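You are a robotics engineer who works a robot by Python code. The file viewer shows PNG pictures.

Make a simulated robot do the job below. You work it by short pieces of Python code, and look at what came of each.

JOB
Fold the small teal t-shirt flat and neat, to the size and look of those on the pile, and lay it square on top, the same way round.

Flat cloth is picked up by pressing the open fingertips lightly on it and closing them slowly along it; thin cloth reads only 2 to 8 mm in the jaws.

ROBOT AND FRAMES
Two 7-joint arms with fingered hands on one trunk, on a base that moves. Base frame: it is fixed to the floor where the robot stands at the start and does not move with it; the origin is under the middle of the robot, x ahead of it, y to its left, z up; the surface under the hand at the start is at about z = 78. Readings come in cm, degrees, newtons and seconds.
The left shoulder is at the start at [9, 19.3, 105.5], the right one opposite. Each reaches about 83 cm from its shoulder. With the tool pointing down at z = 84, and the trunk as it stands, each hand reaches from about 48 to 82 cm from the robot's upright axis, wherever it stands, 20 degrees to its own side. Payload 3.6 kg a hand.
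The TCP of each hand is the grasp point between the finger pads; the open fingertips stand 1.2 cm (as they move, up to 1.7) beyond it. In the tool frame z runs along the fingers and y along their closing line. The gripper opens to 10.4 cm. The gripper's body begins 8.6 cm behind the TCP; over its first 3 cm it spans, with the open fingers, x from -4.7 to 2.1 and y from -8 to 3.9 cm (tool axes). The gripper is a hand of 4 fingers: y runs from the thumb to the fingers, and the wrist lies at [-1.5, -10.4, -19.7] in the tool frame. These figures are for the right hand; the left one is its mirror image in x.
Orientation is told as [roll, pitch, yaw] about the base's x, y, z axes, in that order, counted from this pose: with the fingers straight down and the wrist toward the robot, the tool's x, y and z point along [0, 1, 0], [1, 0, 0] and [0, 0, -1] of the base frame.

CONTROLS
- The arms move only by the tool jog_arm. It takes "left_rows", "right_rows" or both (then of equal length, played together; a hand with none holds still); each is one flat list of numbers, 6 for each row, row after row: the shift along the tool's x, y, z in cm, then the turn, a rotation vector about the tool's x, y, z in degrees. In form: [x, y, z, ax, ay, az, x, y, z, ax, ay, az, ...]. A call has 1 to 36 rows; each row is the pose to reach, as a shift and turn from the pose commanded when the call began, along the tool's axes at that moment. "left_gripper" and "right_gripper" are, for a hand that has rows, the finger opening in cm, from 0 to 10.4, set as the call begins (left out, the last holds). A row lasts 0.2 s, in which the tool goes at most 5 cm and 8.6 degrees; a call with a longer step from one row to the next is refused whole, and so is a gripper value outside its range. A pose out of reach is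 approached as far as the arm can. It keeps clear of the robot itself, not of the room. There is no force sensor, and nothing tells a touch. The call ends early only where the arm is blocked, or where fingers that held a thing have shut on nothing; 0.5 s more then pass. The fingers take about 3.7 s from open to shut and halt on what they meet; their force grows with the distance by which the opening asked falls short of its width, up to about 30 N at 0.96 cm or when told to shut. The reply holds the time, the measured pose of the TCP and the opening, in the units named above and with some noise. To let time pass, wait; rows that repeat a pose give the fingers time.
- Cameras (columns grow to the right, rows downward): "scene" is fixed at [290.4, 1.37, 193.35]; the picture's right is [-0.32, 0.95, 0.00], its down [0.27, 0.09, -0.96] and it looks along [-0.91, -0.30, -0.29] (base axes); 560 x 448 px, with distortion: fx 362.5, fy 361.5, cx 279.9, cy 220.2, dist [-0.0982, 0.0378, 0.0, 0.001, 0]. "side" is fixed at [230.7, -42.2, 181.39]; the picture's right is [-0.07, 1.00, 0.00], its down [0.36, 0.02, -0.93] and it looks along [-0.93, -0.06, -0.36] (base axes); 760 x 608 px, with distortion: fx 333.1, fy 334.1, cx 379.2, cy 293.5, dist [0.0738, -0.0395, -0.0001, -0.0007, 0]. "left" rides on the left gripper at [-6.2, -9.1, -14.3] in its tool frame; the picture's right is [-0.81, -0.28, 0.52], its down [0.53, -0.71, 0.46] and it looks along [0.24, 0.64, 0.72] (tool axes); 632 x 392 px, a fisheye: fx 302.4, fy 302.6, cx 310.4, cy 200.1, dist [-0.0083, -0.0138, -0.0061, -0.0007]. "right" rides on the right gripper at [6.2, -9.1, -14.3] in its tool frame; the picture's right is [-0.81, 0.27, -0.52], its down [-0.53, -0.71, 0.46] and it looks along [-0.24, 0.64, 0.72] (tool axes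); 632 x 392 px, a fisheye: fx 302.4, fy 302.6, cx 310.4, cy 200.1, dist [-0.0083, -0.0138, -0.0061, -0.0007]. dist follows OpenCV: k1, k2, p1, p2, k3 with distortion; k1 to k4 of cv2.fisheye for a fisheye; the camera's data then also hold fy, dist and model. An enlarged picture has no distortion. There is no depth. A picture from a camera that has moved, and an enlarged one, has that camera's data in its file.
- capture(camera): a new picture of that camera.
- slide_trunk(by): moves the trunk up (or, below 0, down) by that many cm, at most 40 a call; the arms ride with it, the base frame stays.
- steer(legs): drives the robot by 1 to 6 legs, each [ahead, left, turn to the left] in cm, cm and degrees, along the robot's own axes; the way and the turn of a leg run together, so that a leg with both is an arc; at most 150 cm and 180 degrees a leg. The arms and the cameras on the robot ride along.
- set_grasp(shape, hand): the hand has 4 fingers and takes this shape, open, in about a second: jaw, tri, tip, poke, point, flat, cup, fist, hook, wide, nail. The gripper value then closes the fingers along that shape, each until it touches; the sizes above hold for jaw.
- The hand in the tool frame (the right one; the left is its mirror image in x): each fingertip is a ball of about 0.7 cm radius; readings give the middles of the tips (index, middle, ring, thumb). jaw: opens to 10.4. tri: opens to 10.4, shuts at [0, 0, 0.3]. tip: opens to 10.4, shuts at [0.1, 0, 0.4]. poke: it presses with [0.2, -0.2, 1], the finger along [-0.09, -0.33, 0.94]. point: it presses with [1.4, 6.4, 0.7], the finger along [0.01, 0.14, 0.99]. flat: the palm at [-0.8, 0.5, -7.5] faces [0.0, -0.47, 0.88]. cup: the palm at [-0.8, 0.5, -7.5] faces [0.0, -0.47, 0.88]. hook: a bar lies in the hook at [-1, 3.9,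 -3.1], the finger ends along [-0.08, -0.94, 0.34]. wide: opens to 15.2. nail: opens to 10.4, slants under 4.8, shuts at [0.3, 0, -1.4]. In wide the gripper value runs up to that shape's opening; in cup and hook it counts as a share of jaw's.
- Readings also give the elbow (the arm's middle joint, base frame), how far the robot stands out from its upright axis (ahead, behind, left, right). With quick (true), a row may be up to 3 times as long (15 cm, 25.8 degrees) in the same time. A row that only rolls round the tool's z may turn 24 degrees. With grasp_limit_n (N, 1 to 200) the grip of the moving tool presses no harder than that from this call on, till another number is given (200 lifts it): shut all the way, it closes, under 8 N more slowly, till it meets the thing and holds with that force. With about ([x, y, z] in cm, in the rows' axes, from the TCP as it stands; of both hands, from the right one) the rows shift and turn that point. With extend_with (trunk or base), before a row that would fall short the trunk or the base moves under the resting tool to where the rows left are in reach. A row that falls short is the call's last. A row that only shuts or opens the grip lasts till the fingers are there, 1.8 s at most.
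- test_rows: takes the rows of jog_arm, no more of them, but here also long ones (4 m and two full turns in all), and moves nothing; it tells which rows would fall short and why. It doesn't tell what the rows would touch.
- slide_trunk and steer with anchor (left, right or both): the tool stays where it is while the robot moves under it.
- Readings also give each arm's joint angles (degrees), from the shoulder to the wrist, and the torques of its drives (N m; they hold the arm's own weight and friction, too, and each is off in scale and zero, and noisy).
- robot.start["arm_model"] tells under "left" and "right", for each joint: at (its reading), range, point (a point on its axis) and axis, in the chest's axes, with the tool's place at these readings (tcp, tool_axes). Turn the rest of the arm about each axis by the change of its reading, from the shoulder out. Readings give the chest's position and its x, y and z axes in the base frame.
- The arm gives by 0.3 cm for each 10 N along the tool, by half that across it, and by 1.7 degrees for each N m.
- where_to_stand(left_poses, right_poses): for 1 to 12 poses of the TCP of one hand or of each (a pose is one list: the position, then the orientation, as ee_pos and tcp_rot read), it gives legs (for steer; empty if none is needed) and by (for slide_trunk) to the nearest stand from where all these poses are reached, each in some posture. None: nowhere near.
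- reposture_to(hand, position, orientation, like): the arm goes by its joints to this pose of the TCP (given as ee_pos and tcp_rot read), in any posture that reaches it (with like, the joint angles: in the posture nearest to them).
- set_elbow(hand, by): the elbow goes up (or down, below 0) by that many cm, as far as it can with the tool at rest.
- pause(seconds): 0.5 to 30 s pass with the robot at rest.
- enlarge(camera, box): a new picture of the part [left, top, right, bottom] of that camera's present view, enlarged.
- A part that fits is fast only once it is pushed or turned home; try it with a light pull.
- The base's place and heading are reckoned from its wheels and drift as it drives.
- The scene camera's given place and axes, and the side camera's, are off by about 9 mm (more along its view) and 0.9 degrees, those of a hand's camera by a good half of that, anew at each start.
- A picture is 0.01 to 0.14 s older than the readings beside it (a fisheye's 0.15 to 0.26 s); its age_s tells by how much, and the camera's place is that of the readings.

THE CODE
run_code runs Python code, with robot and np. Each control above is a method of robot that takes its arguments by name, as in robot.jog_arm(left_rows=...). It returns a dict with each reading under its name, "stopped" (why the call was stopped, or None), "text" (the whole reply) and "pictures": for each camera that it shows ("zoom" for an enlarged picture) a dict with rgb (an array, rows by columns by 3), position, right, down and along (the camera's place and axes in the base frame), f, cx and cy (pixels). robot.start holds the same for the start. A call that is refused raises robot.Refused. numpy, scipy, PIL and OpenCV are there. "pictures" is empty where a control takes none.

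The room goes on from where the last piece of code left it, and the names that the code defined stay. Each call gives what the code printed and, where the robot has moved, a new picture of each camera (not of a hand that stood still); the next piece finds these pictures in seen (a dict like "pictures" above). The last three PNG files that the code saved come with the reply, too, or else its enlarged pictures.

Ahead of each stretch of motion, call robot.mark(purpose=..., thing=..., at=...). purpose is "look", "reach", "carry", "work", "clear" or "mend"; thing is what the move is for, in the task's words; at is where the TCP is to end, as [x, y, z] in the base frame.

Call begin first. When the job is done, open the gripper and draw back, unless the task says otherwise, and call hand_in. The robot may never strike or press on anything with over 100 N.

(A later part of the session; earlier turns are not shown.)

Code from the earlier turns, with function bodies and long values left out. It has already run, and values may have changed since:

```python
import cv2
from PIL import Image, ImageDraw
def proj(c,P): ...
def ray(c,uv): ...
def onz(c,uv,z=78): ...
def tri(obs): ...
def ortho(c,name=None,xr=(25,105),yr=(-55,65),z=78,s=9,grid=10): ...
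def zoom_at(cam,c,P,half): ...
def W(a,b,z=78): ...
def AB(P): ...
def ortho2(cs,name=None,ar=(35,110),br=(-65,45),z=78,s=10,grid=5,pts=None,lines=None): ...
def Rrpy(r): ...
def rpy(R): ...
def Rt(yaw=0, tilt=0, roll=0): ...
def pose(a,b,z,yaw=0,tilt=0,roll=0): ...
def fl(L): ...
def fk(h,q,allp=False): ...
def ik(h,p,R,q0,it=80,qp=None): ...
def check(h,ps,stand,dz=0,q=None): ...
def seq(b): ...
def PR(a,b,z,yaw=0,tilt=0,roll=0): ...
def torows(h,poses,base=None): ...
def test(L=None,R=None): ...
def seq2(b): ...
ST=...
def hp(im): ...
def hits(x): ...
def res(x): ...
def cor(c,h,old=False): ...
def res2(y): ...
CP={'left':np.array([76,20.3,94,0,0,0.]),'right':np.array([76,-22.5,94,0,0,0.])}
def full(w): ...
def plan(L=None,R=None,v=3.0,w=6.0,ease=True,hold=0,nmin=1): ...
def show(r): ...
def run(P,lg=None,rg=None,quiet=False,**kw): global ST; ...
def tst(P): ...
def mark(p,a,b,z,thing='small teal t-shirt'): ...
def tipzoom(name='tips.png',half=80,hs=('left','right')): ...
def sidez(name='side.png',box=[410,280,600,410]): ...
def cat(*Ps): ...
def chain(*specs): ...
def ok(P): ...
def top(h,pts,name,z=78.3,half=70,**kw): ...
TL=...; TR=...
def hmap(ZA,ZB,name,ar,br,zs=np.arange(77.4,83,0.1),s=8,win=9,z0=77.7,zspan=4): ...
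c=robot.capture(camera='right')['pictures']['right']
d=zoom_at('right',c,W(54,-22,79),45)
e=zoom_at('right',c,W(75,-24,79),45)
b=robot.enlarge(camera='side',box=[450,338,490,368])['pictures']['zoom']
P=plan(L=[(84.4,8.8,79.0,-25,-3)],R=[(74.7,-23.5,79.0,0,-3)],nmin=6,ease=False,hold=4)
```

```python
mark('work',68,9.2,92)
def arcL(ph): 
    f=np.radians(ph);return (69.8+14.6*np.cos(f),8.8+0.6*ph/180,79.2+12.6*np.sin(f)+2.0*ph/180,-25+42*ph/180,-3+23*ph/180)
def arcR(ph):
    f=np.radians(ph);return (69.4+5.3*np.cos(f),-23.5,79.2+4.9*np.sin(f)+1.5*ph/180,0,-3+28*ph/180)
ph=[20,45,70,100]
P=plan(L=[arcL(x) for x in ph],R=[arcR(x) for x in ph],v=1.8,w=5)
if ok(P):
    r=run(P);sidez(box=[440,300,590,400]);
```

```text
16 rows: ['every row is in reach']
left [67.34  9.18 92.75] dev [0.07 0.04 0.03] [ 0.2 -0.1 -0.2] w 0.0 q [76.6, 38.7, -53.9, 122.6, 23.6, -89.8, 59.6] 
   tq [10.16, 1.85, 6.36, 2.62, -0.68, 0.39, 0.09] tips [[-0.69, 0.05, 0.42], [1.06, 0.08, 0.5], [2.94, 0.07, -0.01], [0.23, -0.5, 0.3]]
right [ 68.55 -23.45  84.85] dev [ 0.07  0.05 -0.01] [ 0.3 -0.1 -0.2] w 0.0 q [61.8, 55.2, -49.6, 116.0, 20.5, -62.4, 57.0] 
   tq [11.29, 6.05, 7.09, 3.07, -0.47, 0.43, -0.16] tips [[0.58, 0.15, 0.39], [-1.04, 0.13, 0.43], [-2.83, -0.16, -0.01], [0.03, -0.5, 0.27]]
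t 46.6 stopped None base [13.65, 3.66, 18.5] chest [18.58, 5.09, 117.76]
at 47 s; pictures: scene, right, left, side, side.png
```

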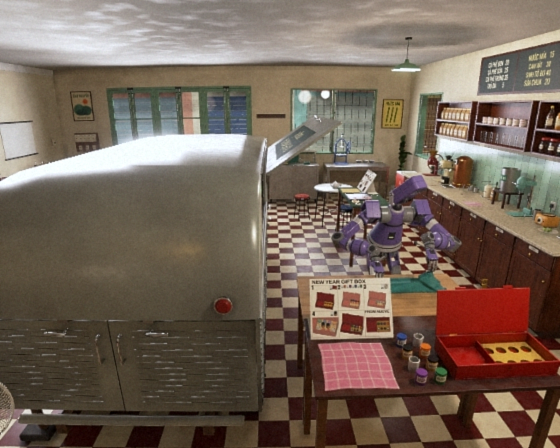

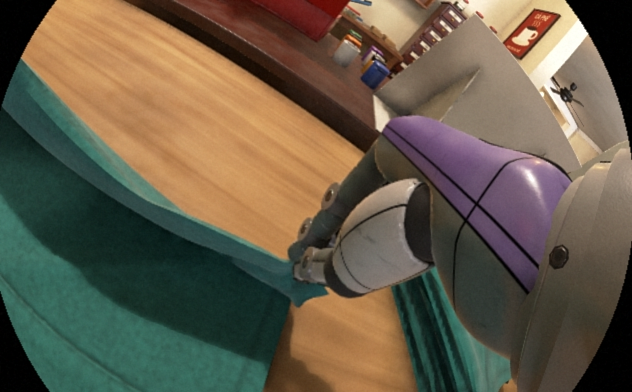

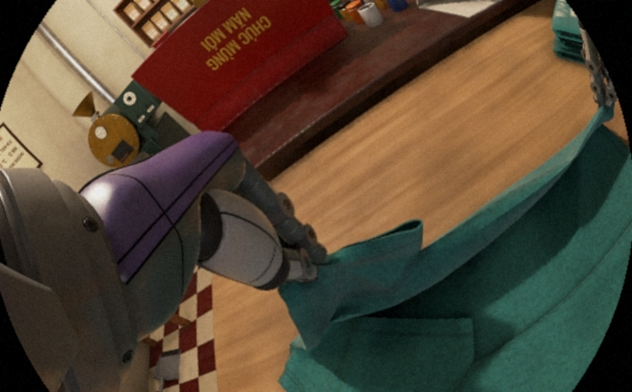

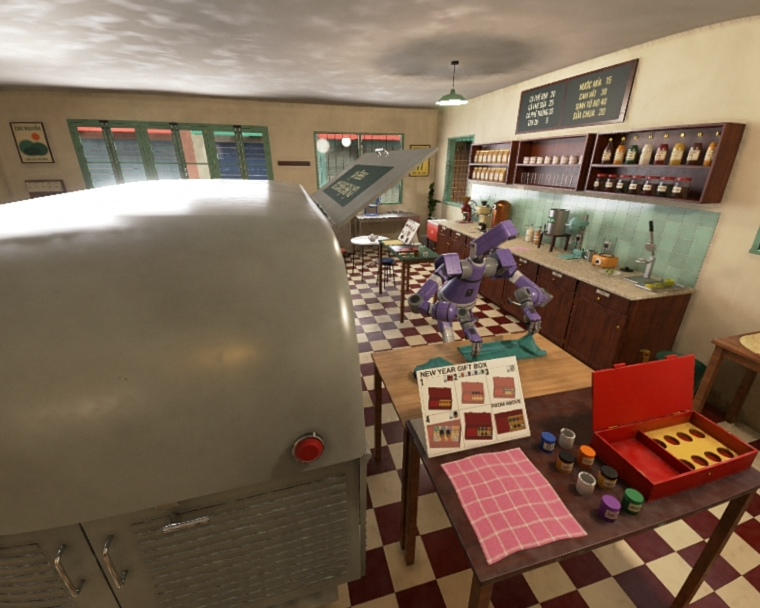

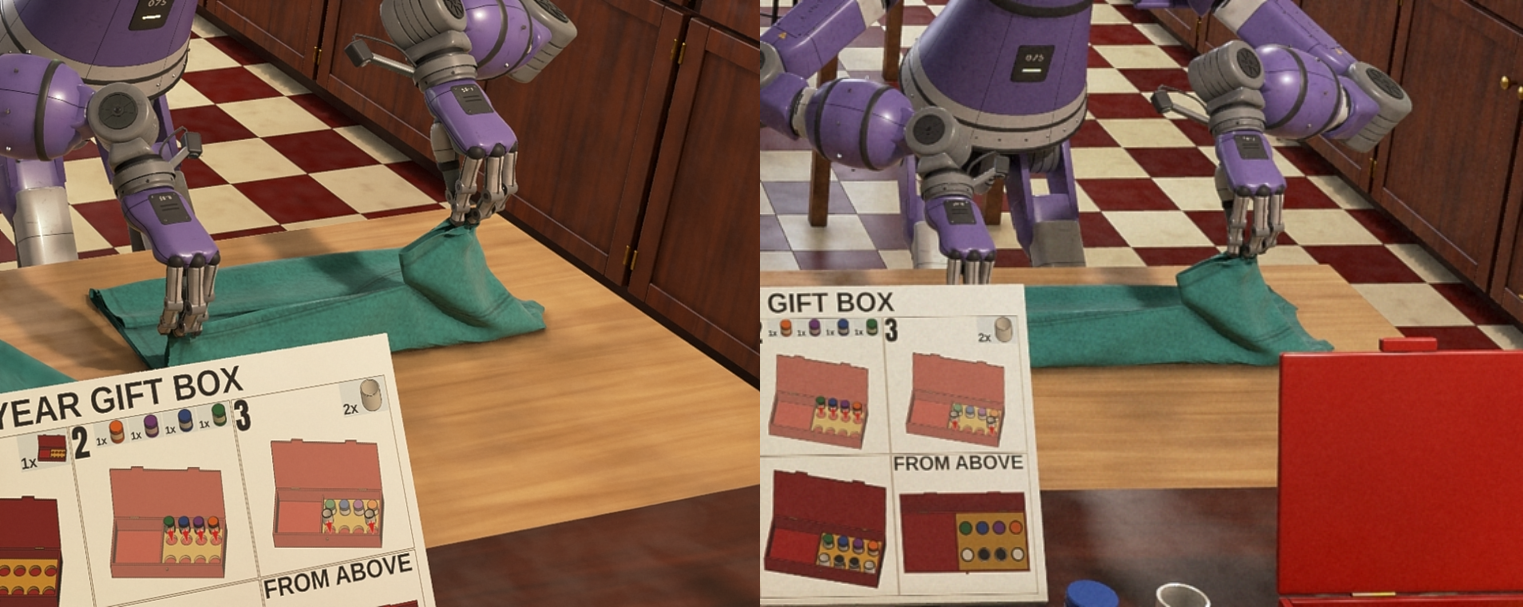

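```python
mark('work',55,9.6,81.5)
P=plan(L=[(61.5,9.4,89.5,6,14),(57.2,9.6,85,13,18),(55.0,9.8,81.6,17,20)],R=[(66.3,-23.5,84.0,0,18),(64.7,-23.5,82.4,0,23),(63.7,-23.5,80.8,0,25)],v=1.6,w=5)
if ok(P):
    r=run(P);sidez(box=[440,310,590,400]);
    TL=top('left',[(55,15),(68,18),(65,-15),(62,0)],'o_l.png',ar=(42,85),br=(-35,35),s=15,z=79.3)
    TR=top('right',[(60,-20),(65,15),(62,0)],'o_r.png',ar=(42,85),br=(-35,35),s=15,z=79.3)
```

```text
13 rows: ['every row is in reach']
left [54.98  9.79 81.59] dev [-0.02 -0.01 -0.01] [0.1 0.1 0.1] w 0.0 q [54.1, 37.3, -74.4, 133.1, -22.9, -104.4, 85.9] 
   tq [5.84, 1.52, 4.35, 4.45, -0.96, -0.01, 0.11] tips [[-0.69, 0.05, 0.42], [1.06, 0.08, 0.5], [2.94, 0.07, -0.01], [0.31, -0.53, 0.3]]
right [ 63.77 -23.45  80.77] dev [ 0.07  0.05 -0.03] [ 0.3  0.  -0.3] w 0.0 q [42.2, 58.8, -48.8, 122.3, -12.5, -53.2, 76.8] 
   tq [8.36, 7.07, 6.0, 4.16, -0.64, 0.22, -0.13] tips [[0.58, 0.15, 0.39], [-1.04, 0.13, 0.43], [-2.83, -0.16, -0.01], [0.03, -0.5, 0.27]]
t 49.7 stopped None base [13.66, 3.66, 18.5] chest [18.57, 5.08, 117.81]
at 51 s; pictures: scene, right, left, side, side.png, o_l.png, o_r.png
```

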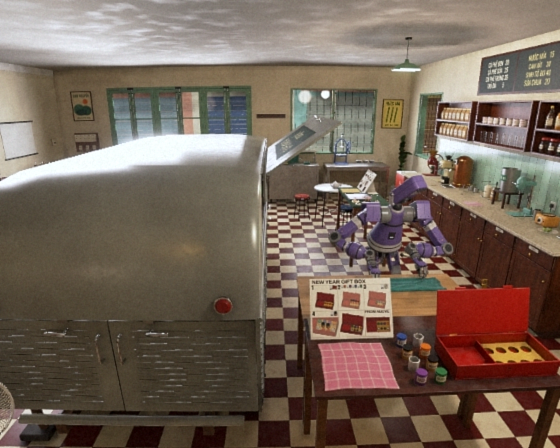

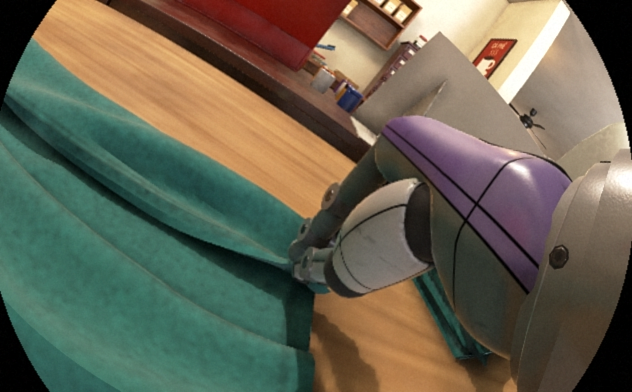

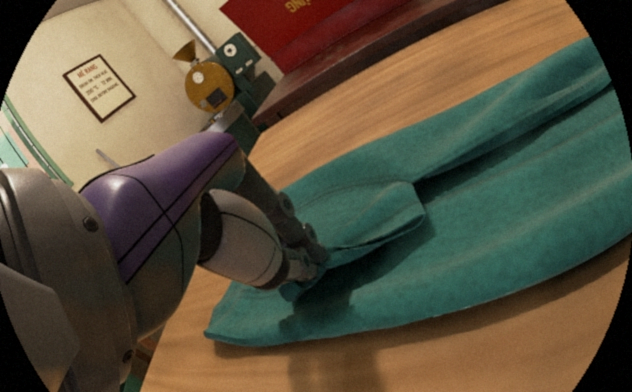

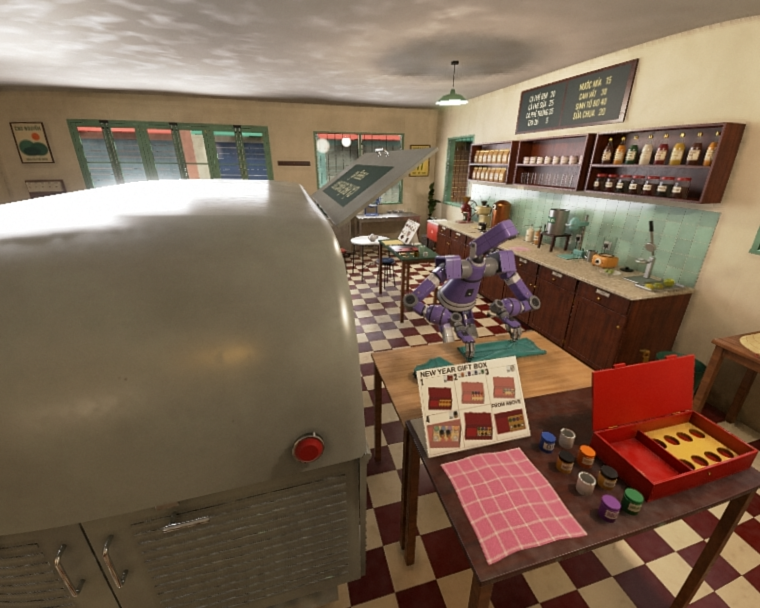

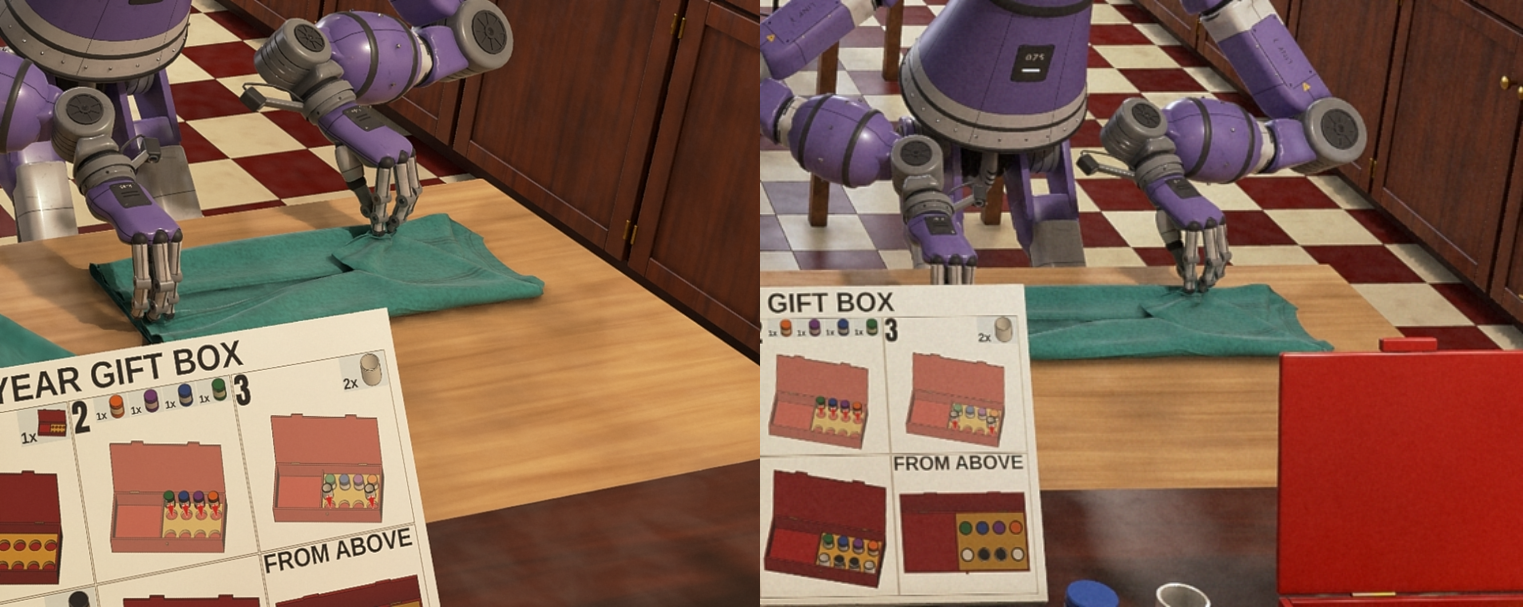

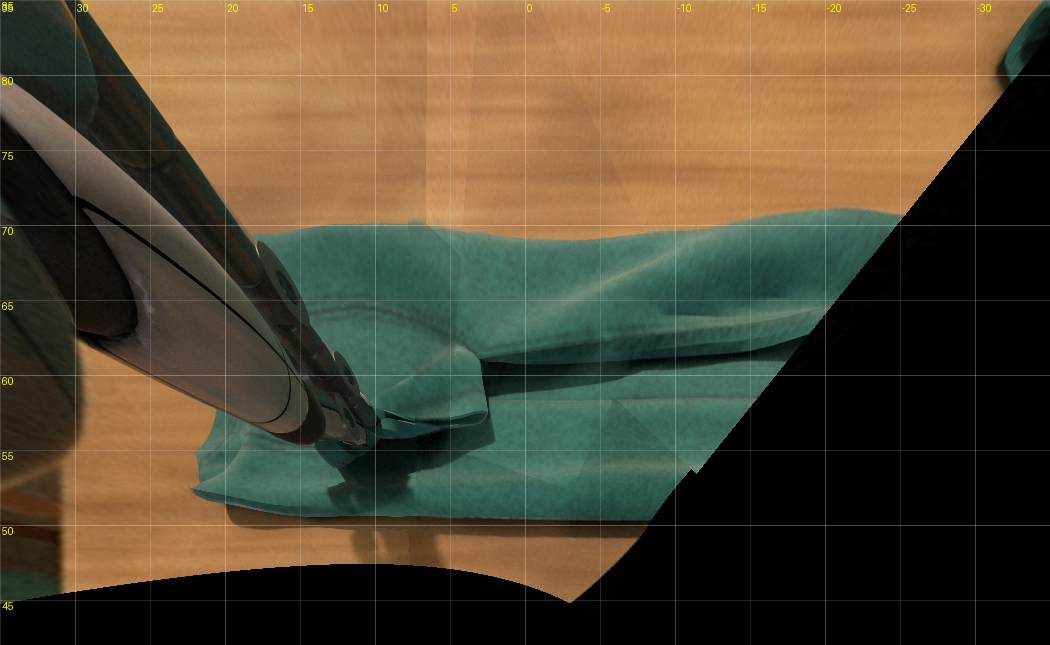

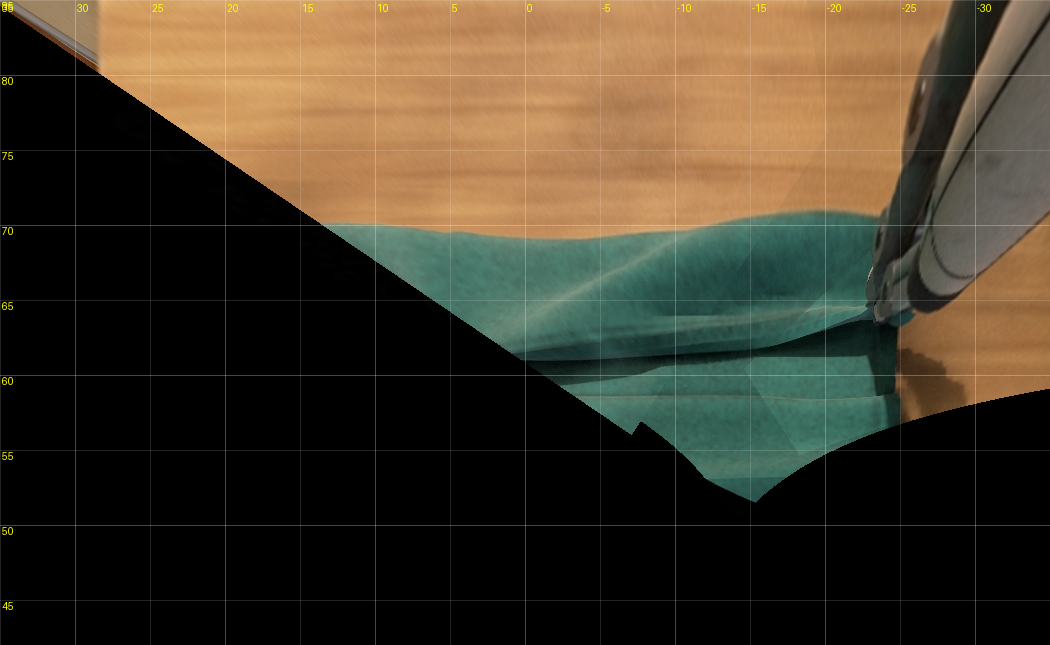

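```python
mark('clear',64,4,97)
P=chain(dict(L=[(54.8,9.8,82.3,17,20)],R=[(63.4,-23.5,81.2,0,25)],nmin=5,ease=False),
        dict(L=[(54.6,9.8,84.5,16,16),(57,9,89,5,8),(65,4,97,-30,0)],R=[(62.8,-23.7,83.5,2,21),(61.5,-24.5,88,14,11),(58,-28,96,50,0)],v=2.5,w=6))
if ok(P):
    r=run(P,lg=4.0,rg=4.0);sidez(box=[440,310,590,400]);
    TL=top('left',[(55,15),(65,15),(60,-18),(60,0)],'o_l.png',ar=(42,85),br=(-35,35),s=15,z=79.3)
    TR=top('right',[(60,15),(60,-18),(62,0)],'o_r.png',ar=(42,85),br=(-35,35),s=15,z=79.3)
```

```text
17 rows: ['every row is in reach']
left [65.07  3.97 97.03] dev [ 0.07 -0.03  0.03] [-0.1  0.2 -0. ] w 4.0 q [84.8, 33.6, -49.2, 117.0, 49.8, -89.0, 33.4] 
   tq [11.21, 1.12, 6.52, 1.74, -0.42, 0.67, 0.14] tips [[-0.56, 2.71, 0.37], [1.11, 2.79, 0.45], [2.72, 2.65, 0.06], [-0.08, -2.83, 0.3]]
right [ 58.11 -27.98  95.99] dev [ 0.11  0.02 -0.01] [-0.  -0.3 -0.1] w 4.08 q [74.6, 80.5, -44.6, 118.7, 95.7, -59.4, -17.8] 
   tq [8.7, 6.84, 7.45, 0.69, 0.13, 0.52, -0.08] tips [[0.61, 2.7, 0.41], [-1.1, 2.7, 0.34], [-2.76, 2.68, 0.02], [0.0, -2.79, 0.34]]
t 54.9 stopped None base [13.65, 3.66, 18.5] chest [18.57, 5.09, 117.76]
at 55 s; pictures: scene, right, left, side, side.png, o_l.png, o_r.png
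```

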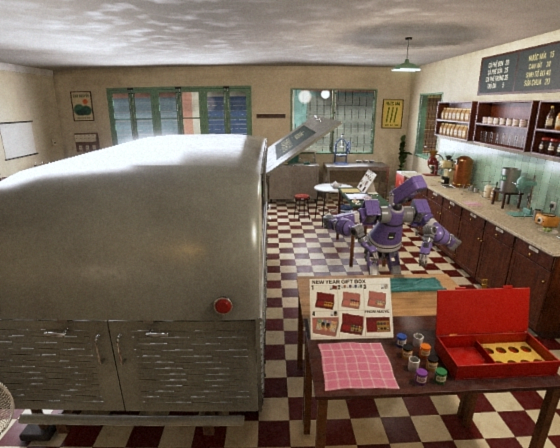

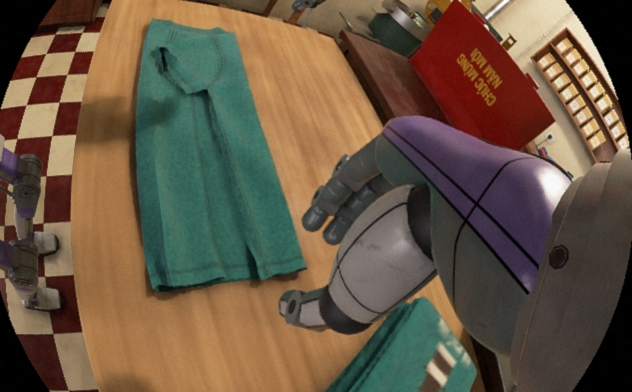

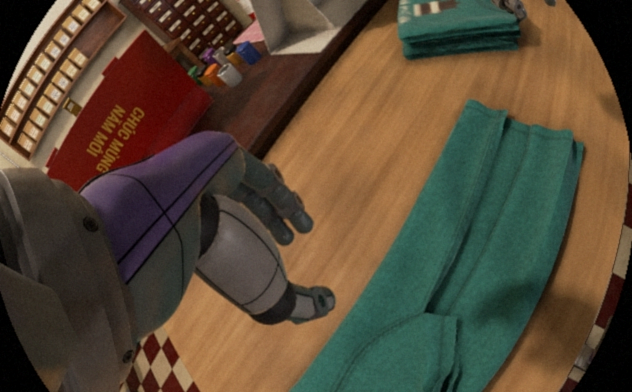

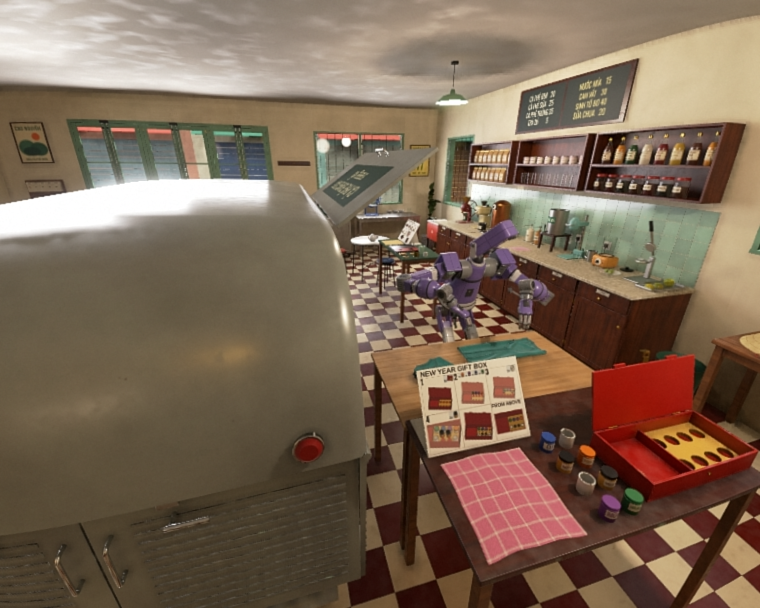

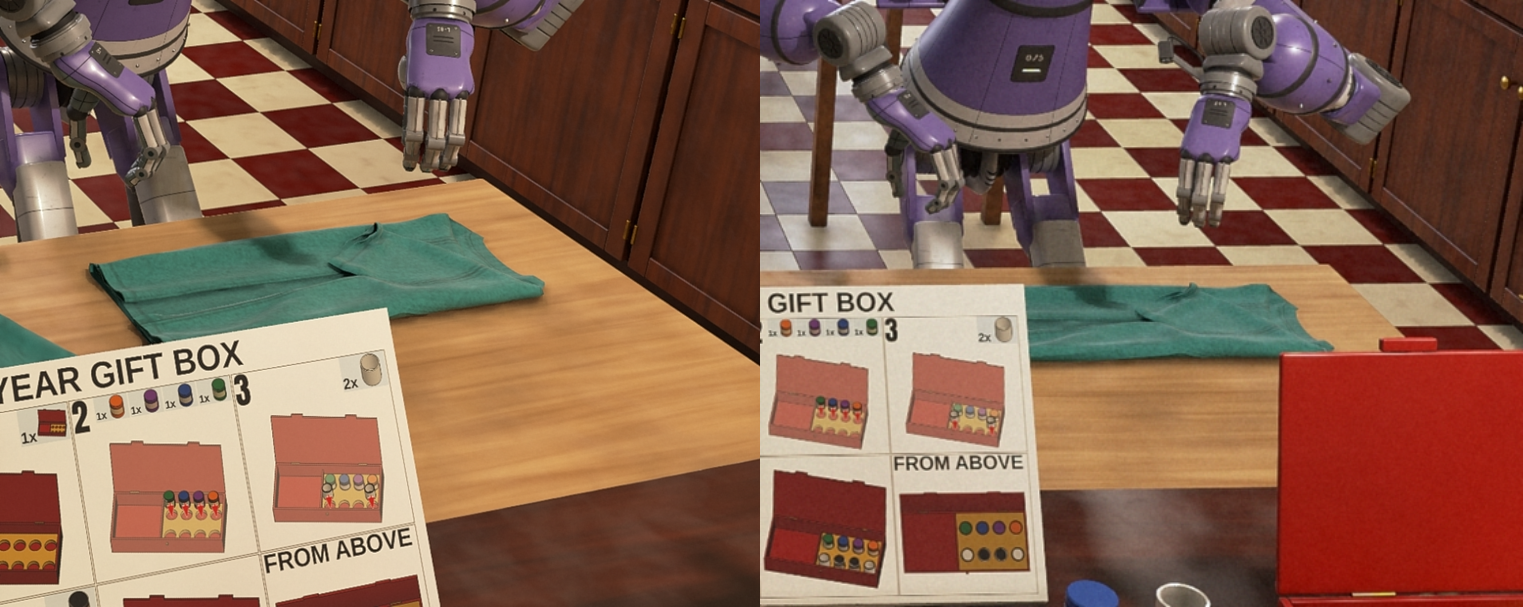

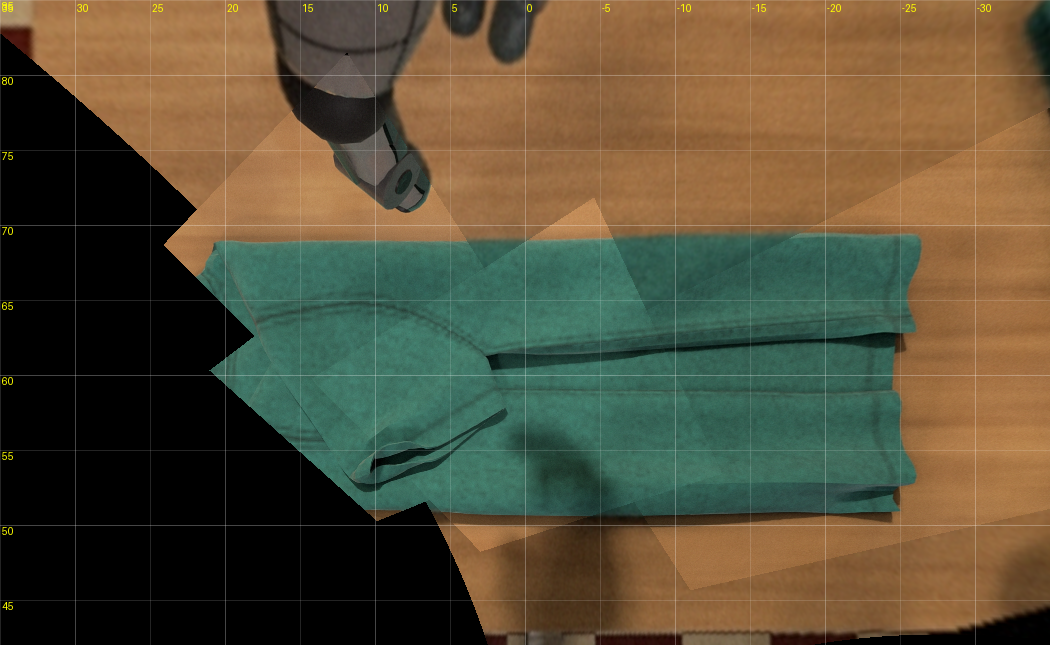

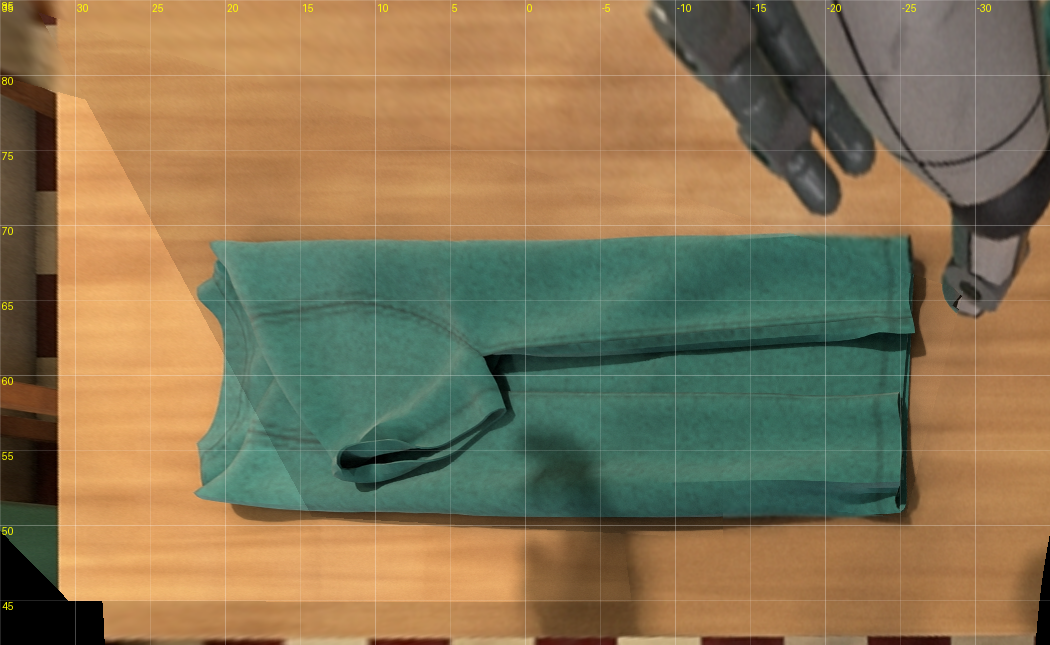

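```python
TL=top('left',[(55,-5),(66,-5),(55,-20),(66,-20),(66,8),(58,6)],None,half=45,ar=(42,85),br=(-35,35),s=15,z=79.3)
TR=top('right',[(55,-5),(66,-5),(55,-20),(66,-20),(60,12)],None,half=45,ar=(42,85),br=(-35,35),s=15,z=79.3)
H,Q=hmap(TL,TR,'h.png',(45,75),(-32,28),s=10,win=7)
for b in(-22,-15,-8,0,8):
    print(b,[ (a,round(float(H[int((75-a)*10),int((28-b)*10)]),1)) for a in range(51,70,1) if Q[int((75-a)*10),int((28-b)*10)]>0.45])
c=robot.capture(camera='right')['pictures']['right']
d=zoom_at('right',c,W(60,-24,79),90);e=zoom_at('right',c,W(58,10,80),45)
Image.fromarray(np.hstack([e['rgb'],d['rgb']])).save('c.png')
b=robot.enlarge(camera='side',box=[450,325,555,375])['pictures']['zoom'];Image.fromarray(b['rgb']).resize((1520,int(b['rgb'].shape[0]*1520/b['rgb'].shape[1])),Image.BICUBIC).save('b.png')
```

```text
-22 [(51, 78.1), (52, 78.7), (53, 79.1), (55, 79.4), (56, 78.9), (57, 79.0), (58, 79.1), (59, 78.4), (60, 78.4), (61, 78.3), (62, 78.3), (63, 78.9), (64, 79.2), (65, 78.9), (66, 79.0), (67, 79.3), (68, 79.7)]
-15 [(51, 78.4), (52, 78.8), (53, 80.2), (54, 79.3), (55, 79.0), (56, 78.9), (57, 78.9), (58, 79.1), (59, 78.5), (60, 78.3), (61, 78.4), (62, 78.3), (63, 79.0), (64, 79.0), (65, 78.8), (66, 79.0), (67, 79.2), (68, 80.6), (69, 80.3)]
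-8 [(51, 78.6), (52, 80.0), (53, 80.0), (55, 78.9), (56, 78.8), (57, 78.9), (58, 79.0), (59, 78.6), (60, 78.5), (61, 78.4), (62, 78.4), (63, 79.3), (64, 79.4), (65, 79.7), (66, 79.8), (67, 79.7), (68, 79.8), (69, 79.4)]
0 [(51, 78.5), (52, 79.9), (53, 79.8), (54, 78.9), (55, 78.8), (56, 78.8), (57, 78.9), (58, 78.9), (59, 78.8), (60, 78.5), (61, 78.3), (62, 79.5), (63, 79.4), (65, 79.4), (66, 79.5), (67, 80.0), (68, 78.9), (69, 77.8)]
8 [(53, 79.0), (54, 79.2), (55, 79.5), (56, 79.1), (57, 79.7), (58, 79.5), (59, 79.2), (60, 79.2), (61, 79.2), (62, 79.2), (63, 79.2), (64, 79.3), (65, 79.5), (66, 80.7), (67, 80.3), (69, 79.5)]
at 55 s; pictures: h.png, c.png, b.png
```

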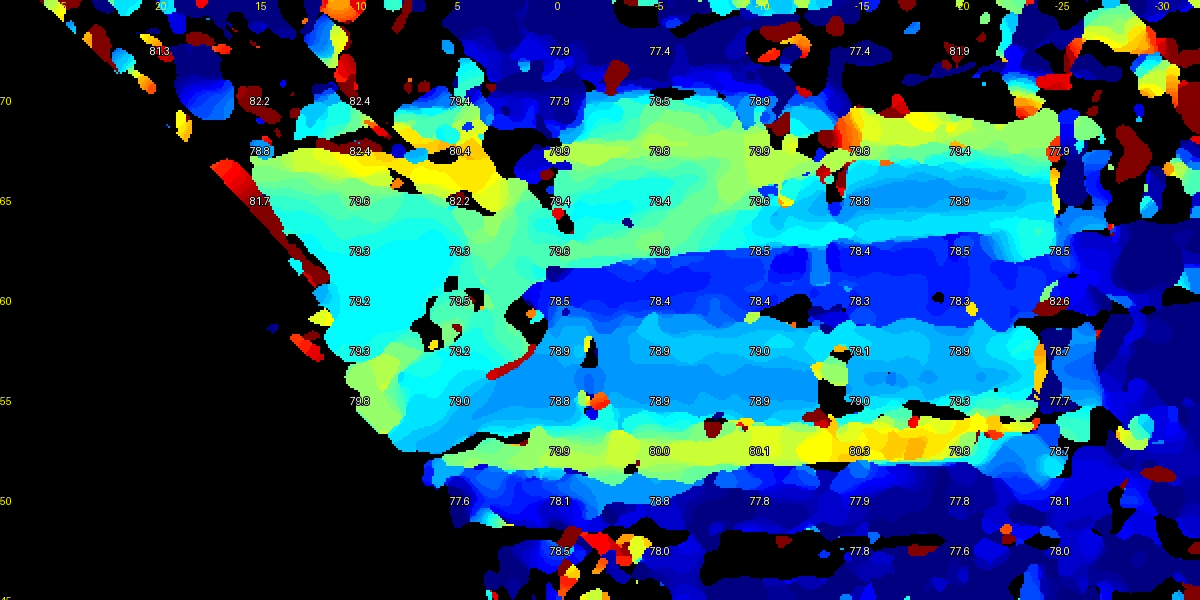

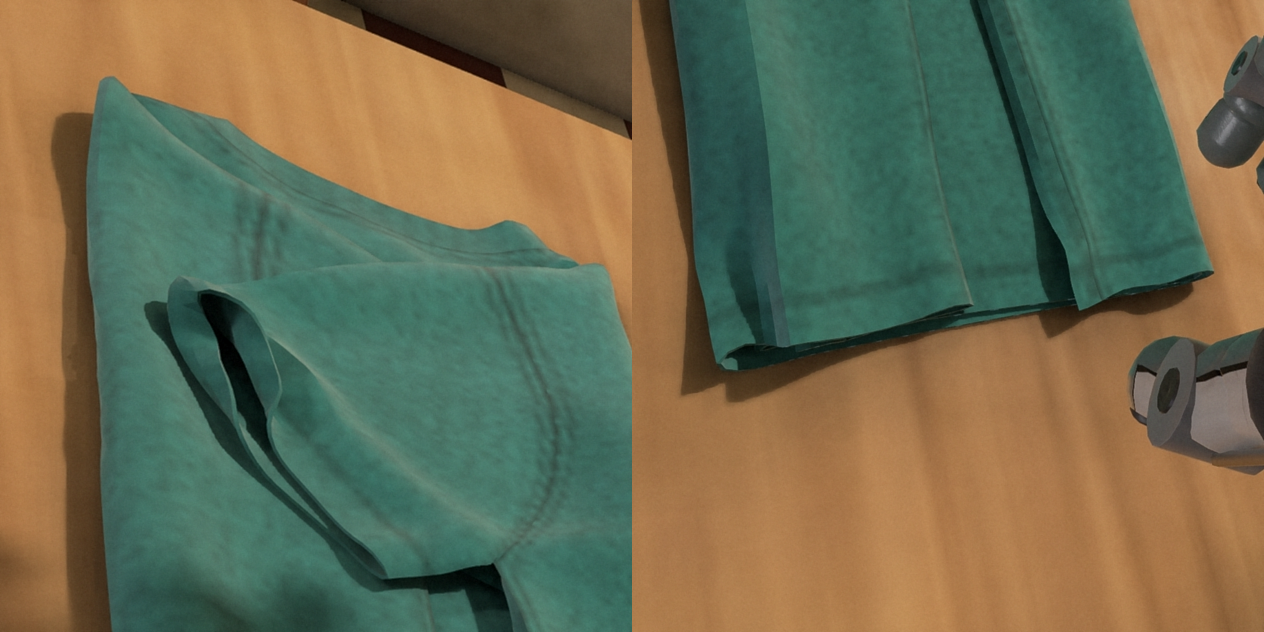

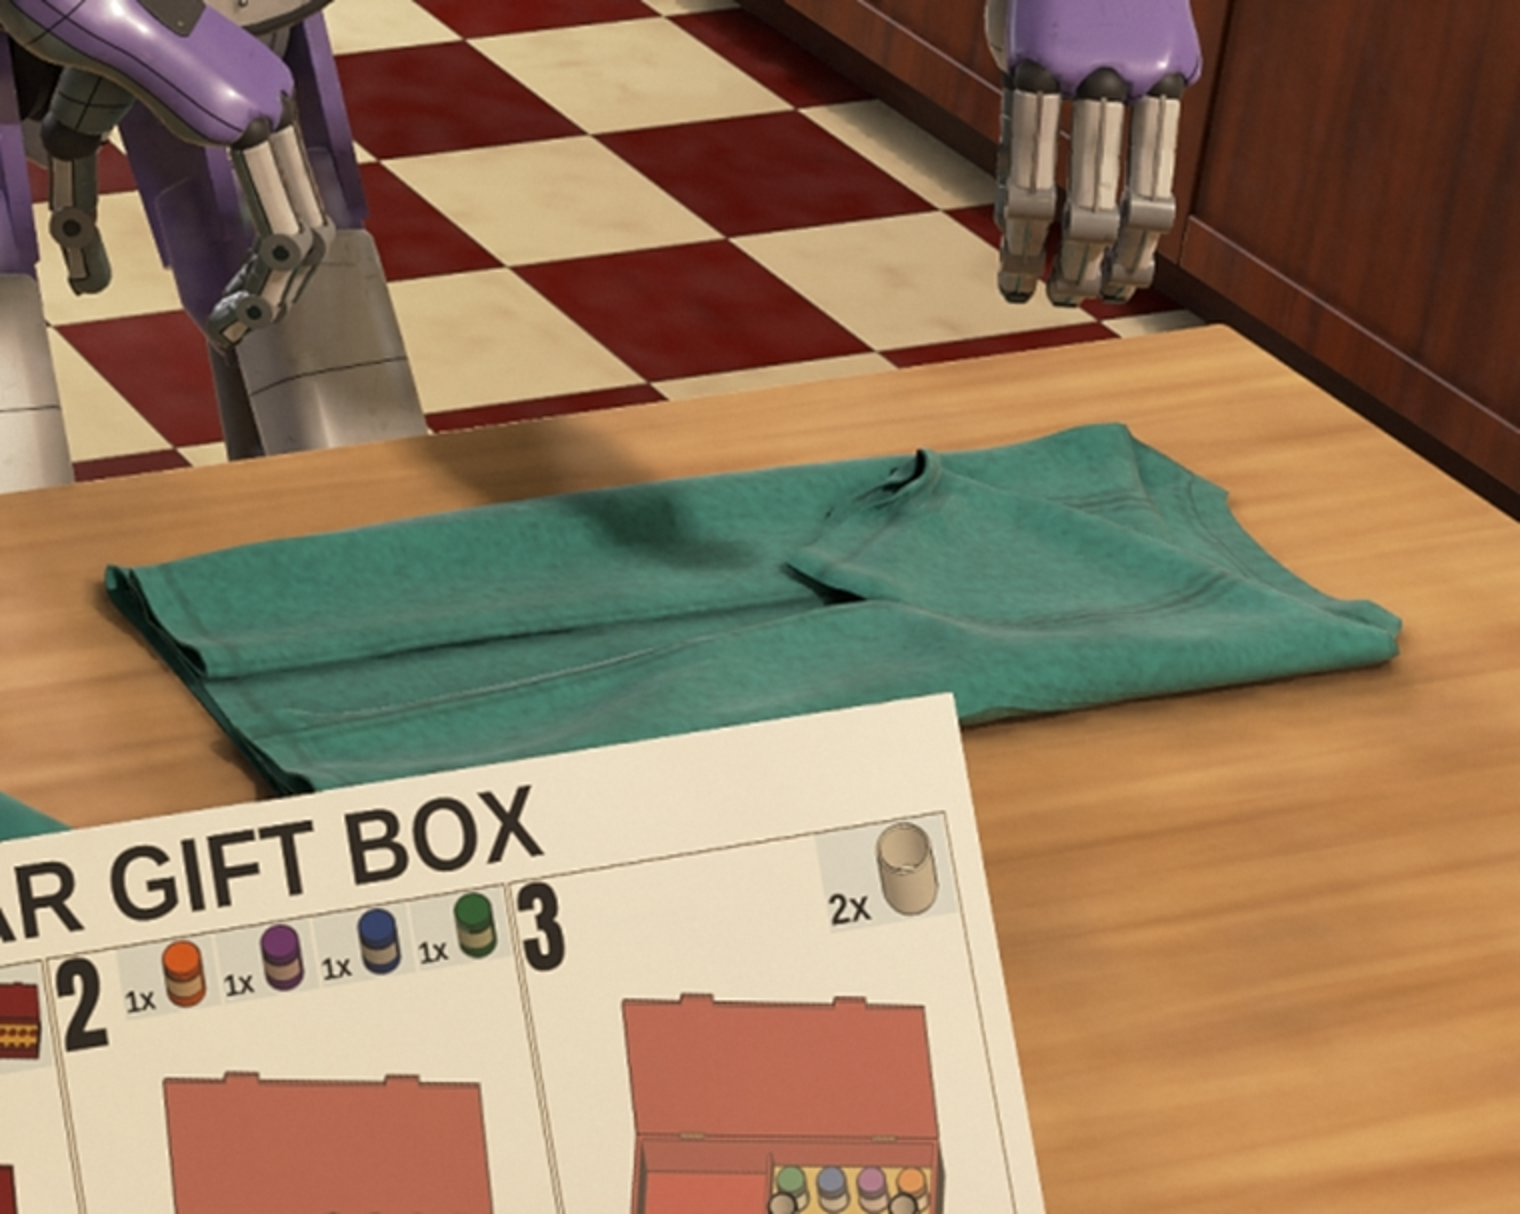

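```python
mark('work',67.8,-7.5,79.2)
P=chain(dict(L=[(67.5,-4,91,-75,0),(67.8,-7.5,84,-90,0)],R=[(53,-12,91,80,0),(51.9,-7.5,84,90,0)],v=2.8,w=7),
        dict(L=[(67.8,-7.5,79.2,-90,0)],R=[(51.9,-7.5,79.2,90,0)],v=1.2))
full_fold=chain(dict(L=[(67,-8,85,-90,0),(66.5,-24,84,-90,0),(66.5,-24,79.3,-90,0),(66.5,0,95,-90,10),(66.5,21,82,-90,20)],R=[(53,-8,85,90,0),(53,-24,84,90,0),(53,-24,79.3,90,0),(53,0,95,90,-10),(53,21,82,90,-20)],v=4,w=8))
print(ok(full_fold))
if ok(P):
    r=run(P,lg=10.4,rg=10.4);sidez(box=[440,310,590,400]);
```

```text
29 rows: ['every row is in reach']
True
18 rows: ['every row is in reach']
left [67.87 -7.57 79.44] dev [ 0.07 -0.07  0.24] [-0.3  0.1 -0.3] w 9.76 q [81.0, 10.7, -57.7, 65.8, 75.4, -68.2, -51.0] 
   tq [11.02, -0.01, 3.97, 3.01, 0.35, 0.19, 0.0] tips [[-0.55, 5.71, 0.31], [1.04, 5.95, 0.41], [2.78, 6.06, -0.03], [0.0, -6.0, 0.14]]
right [51.95 -7.43 79.38] dev [0.05 0.07 0.18] [-0.5  0.   0. ] w 9.92 q [68.6, 47.1, -64.1, 114.7, 77.0, -59.5, -36.4] 
   tq [9.47, 4.05, 4.92, 2.85, -0.05, 0.08, -0.08] tips [[0.6, 5.92, 0.23], [-1.13, 5.8, 0.41], [-2.83, 5.83, 0.05], [0.04, -5.97, 0.22]]
t 59.0 stopped None base [13.65, 3.65, 18.5] chest [18.5, 5.07, 117.82]
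at 59 s; pictures: scene, right, left, side, side.png
```

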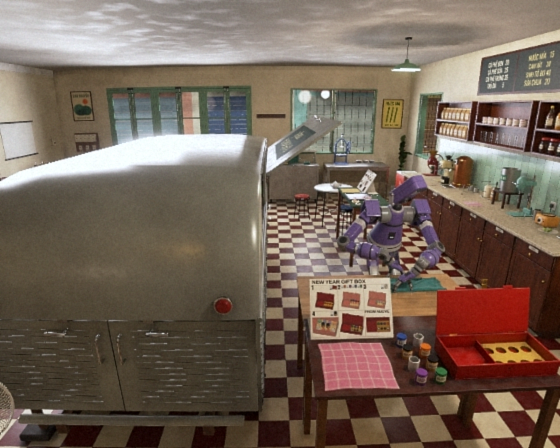

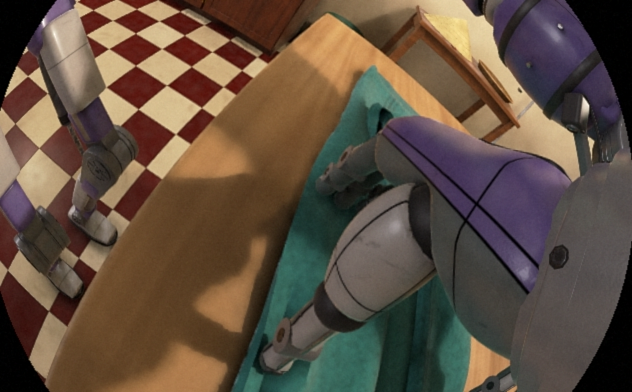

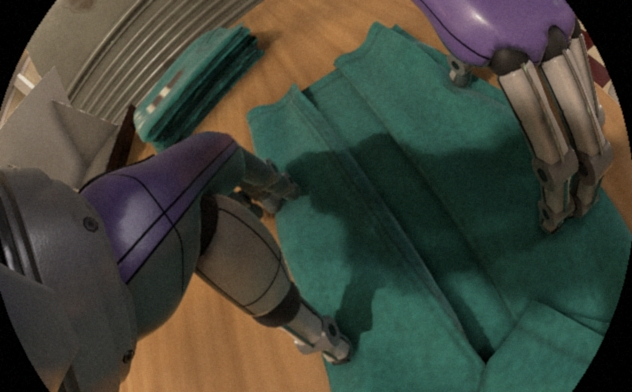

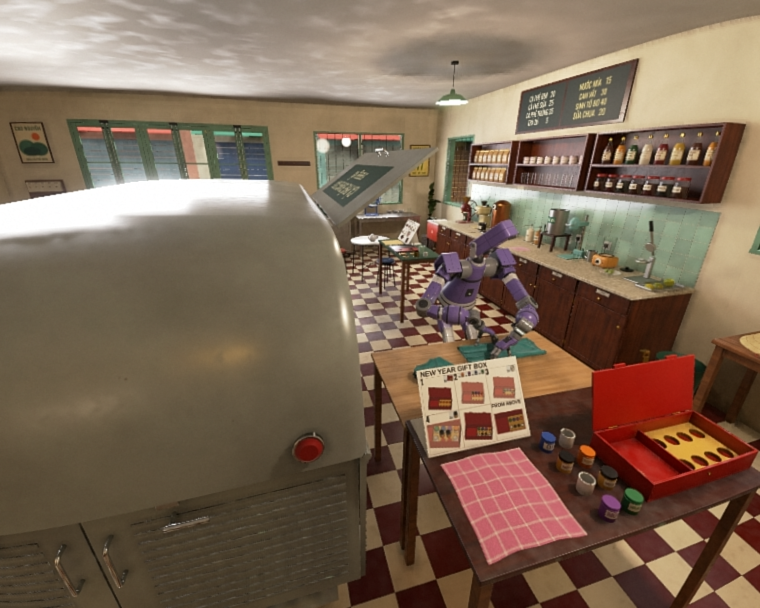

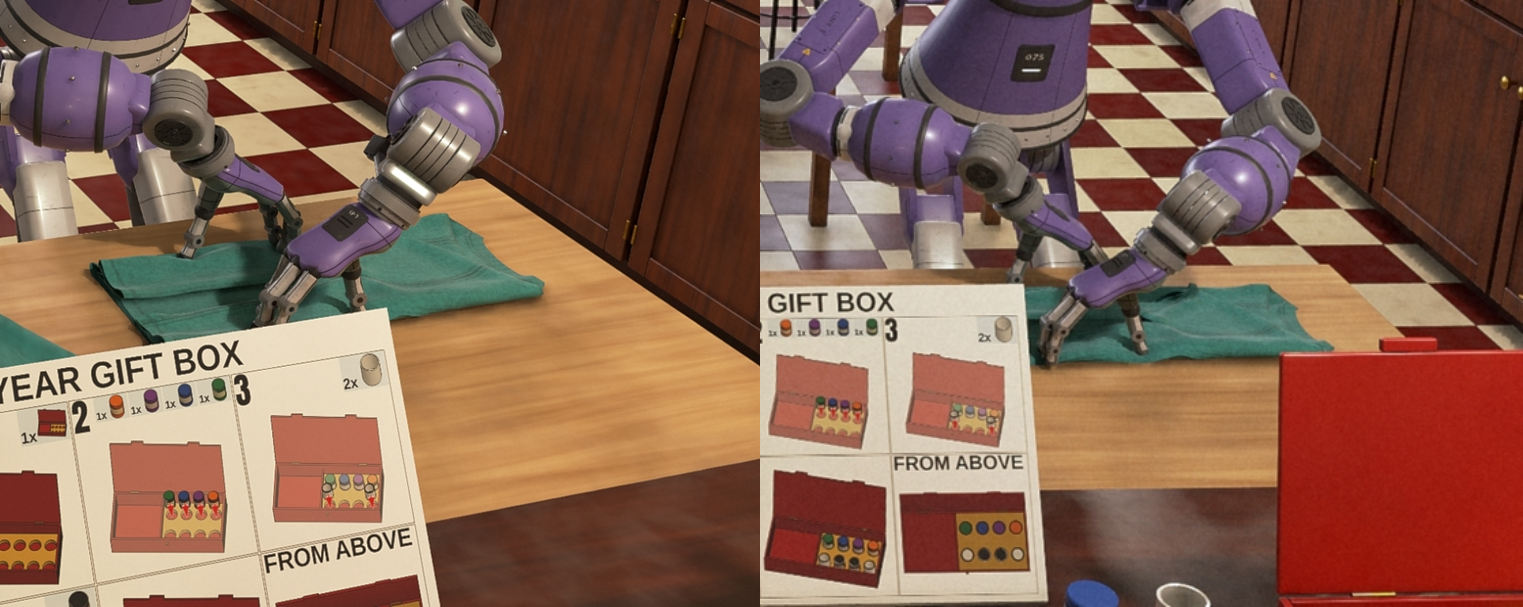

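```python
mark('reach',66.3,-24.5,79.3)
run(plan(L=[(67.8,-7.6,83,-90,0)],R=[(51.9,-7.6,83,90,0)],v=2,ease=False),quiet=True)
r=run(plan(L=[(67,-14,87.5,-90,0),(66.3,-23,87,-90,0)],R=[(52.5,-14,87.5,90,0),(53.3,-25,87,90,0)],v=2.2),lg=4.5,rg=4.5)
b=robot.enlarge(camera='side',box=[450,325,555,375])['pictures']['zoom'];Image.fromarray(b['rgb']).resize((1520,int(b['rgb'].shape[0]*1520/b['rgb'].shape[1])),Image.BICUBIC).save('b.png')
TL=top('left',[(55,-20),(66,-20),(60,-10)],'o_l.png',half=70,ar=(42,78),br=(-35,30),s=16,z=79.0)
TR=top('right',[(55,10),(55,-5),(53,-20)],'o_r.png',half=70,ar=(42,78),br=(-35,30),s=16,z=79.0)
```

```text
left [ 66.35 -22.96  87.01] dev [0.05 0.04 0.01] [ 0.1 -0.1 -0.2] w 4.56 q [98.4, -9.1, -74.1, 50.6, 84.9, -61.1, -38.2] 
   tq [13.53, -1.16, 6.23, 3.15, 0.37, 0.72, 0.12] tips [[-0.64, 3.04, 0.35], [1.08, 2.94, 0.37], [2.77, 3.01, 0.14], [0.06, -3.04, 0.36]]
right [ 53.37 -25.01  86.96] dev [ 0.07 -0.01 -0.04] [0.  0.1 0. ] w 4.52 q [68.3, 71.9, -50.4, 111.7, 106.4, -67.6, -62.8] 
   tq [9.19, 8.19, 7.13, 2.13, 0.49, 0.31, -0.15] tips [[0.57, 3.05, 0.37], [-1.11, 2.88, 0.4], [-2.84, 3.06, 0.01], [0.0, -3.05, 0.29]]
t 63.1 stopped None base [13.66, 3.66, 18.5] chest [18.58, 5.09, 117.75]
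at 63 s; pictures: scene, right, left, side, b.png, o_l.png, o_r.png
```

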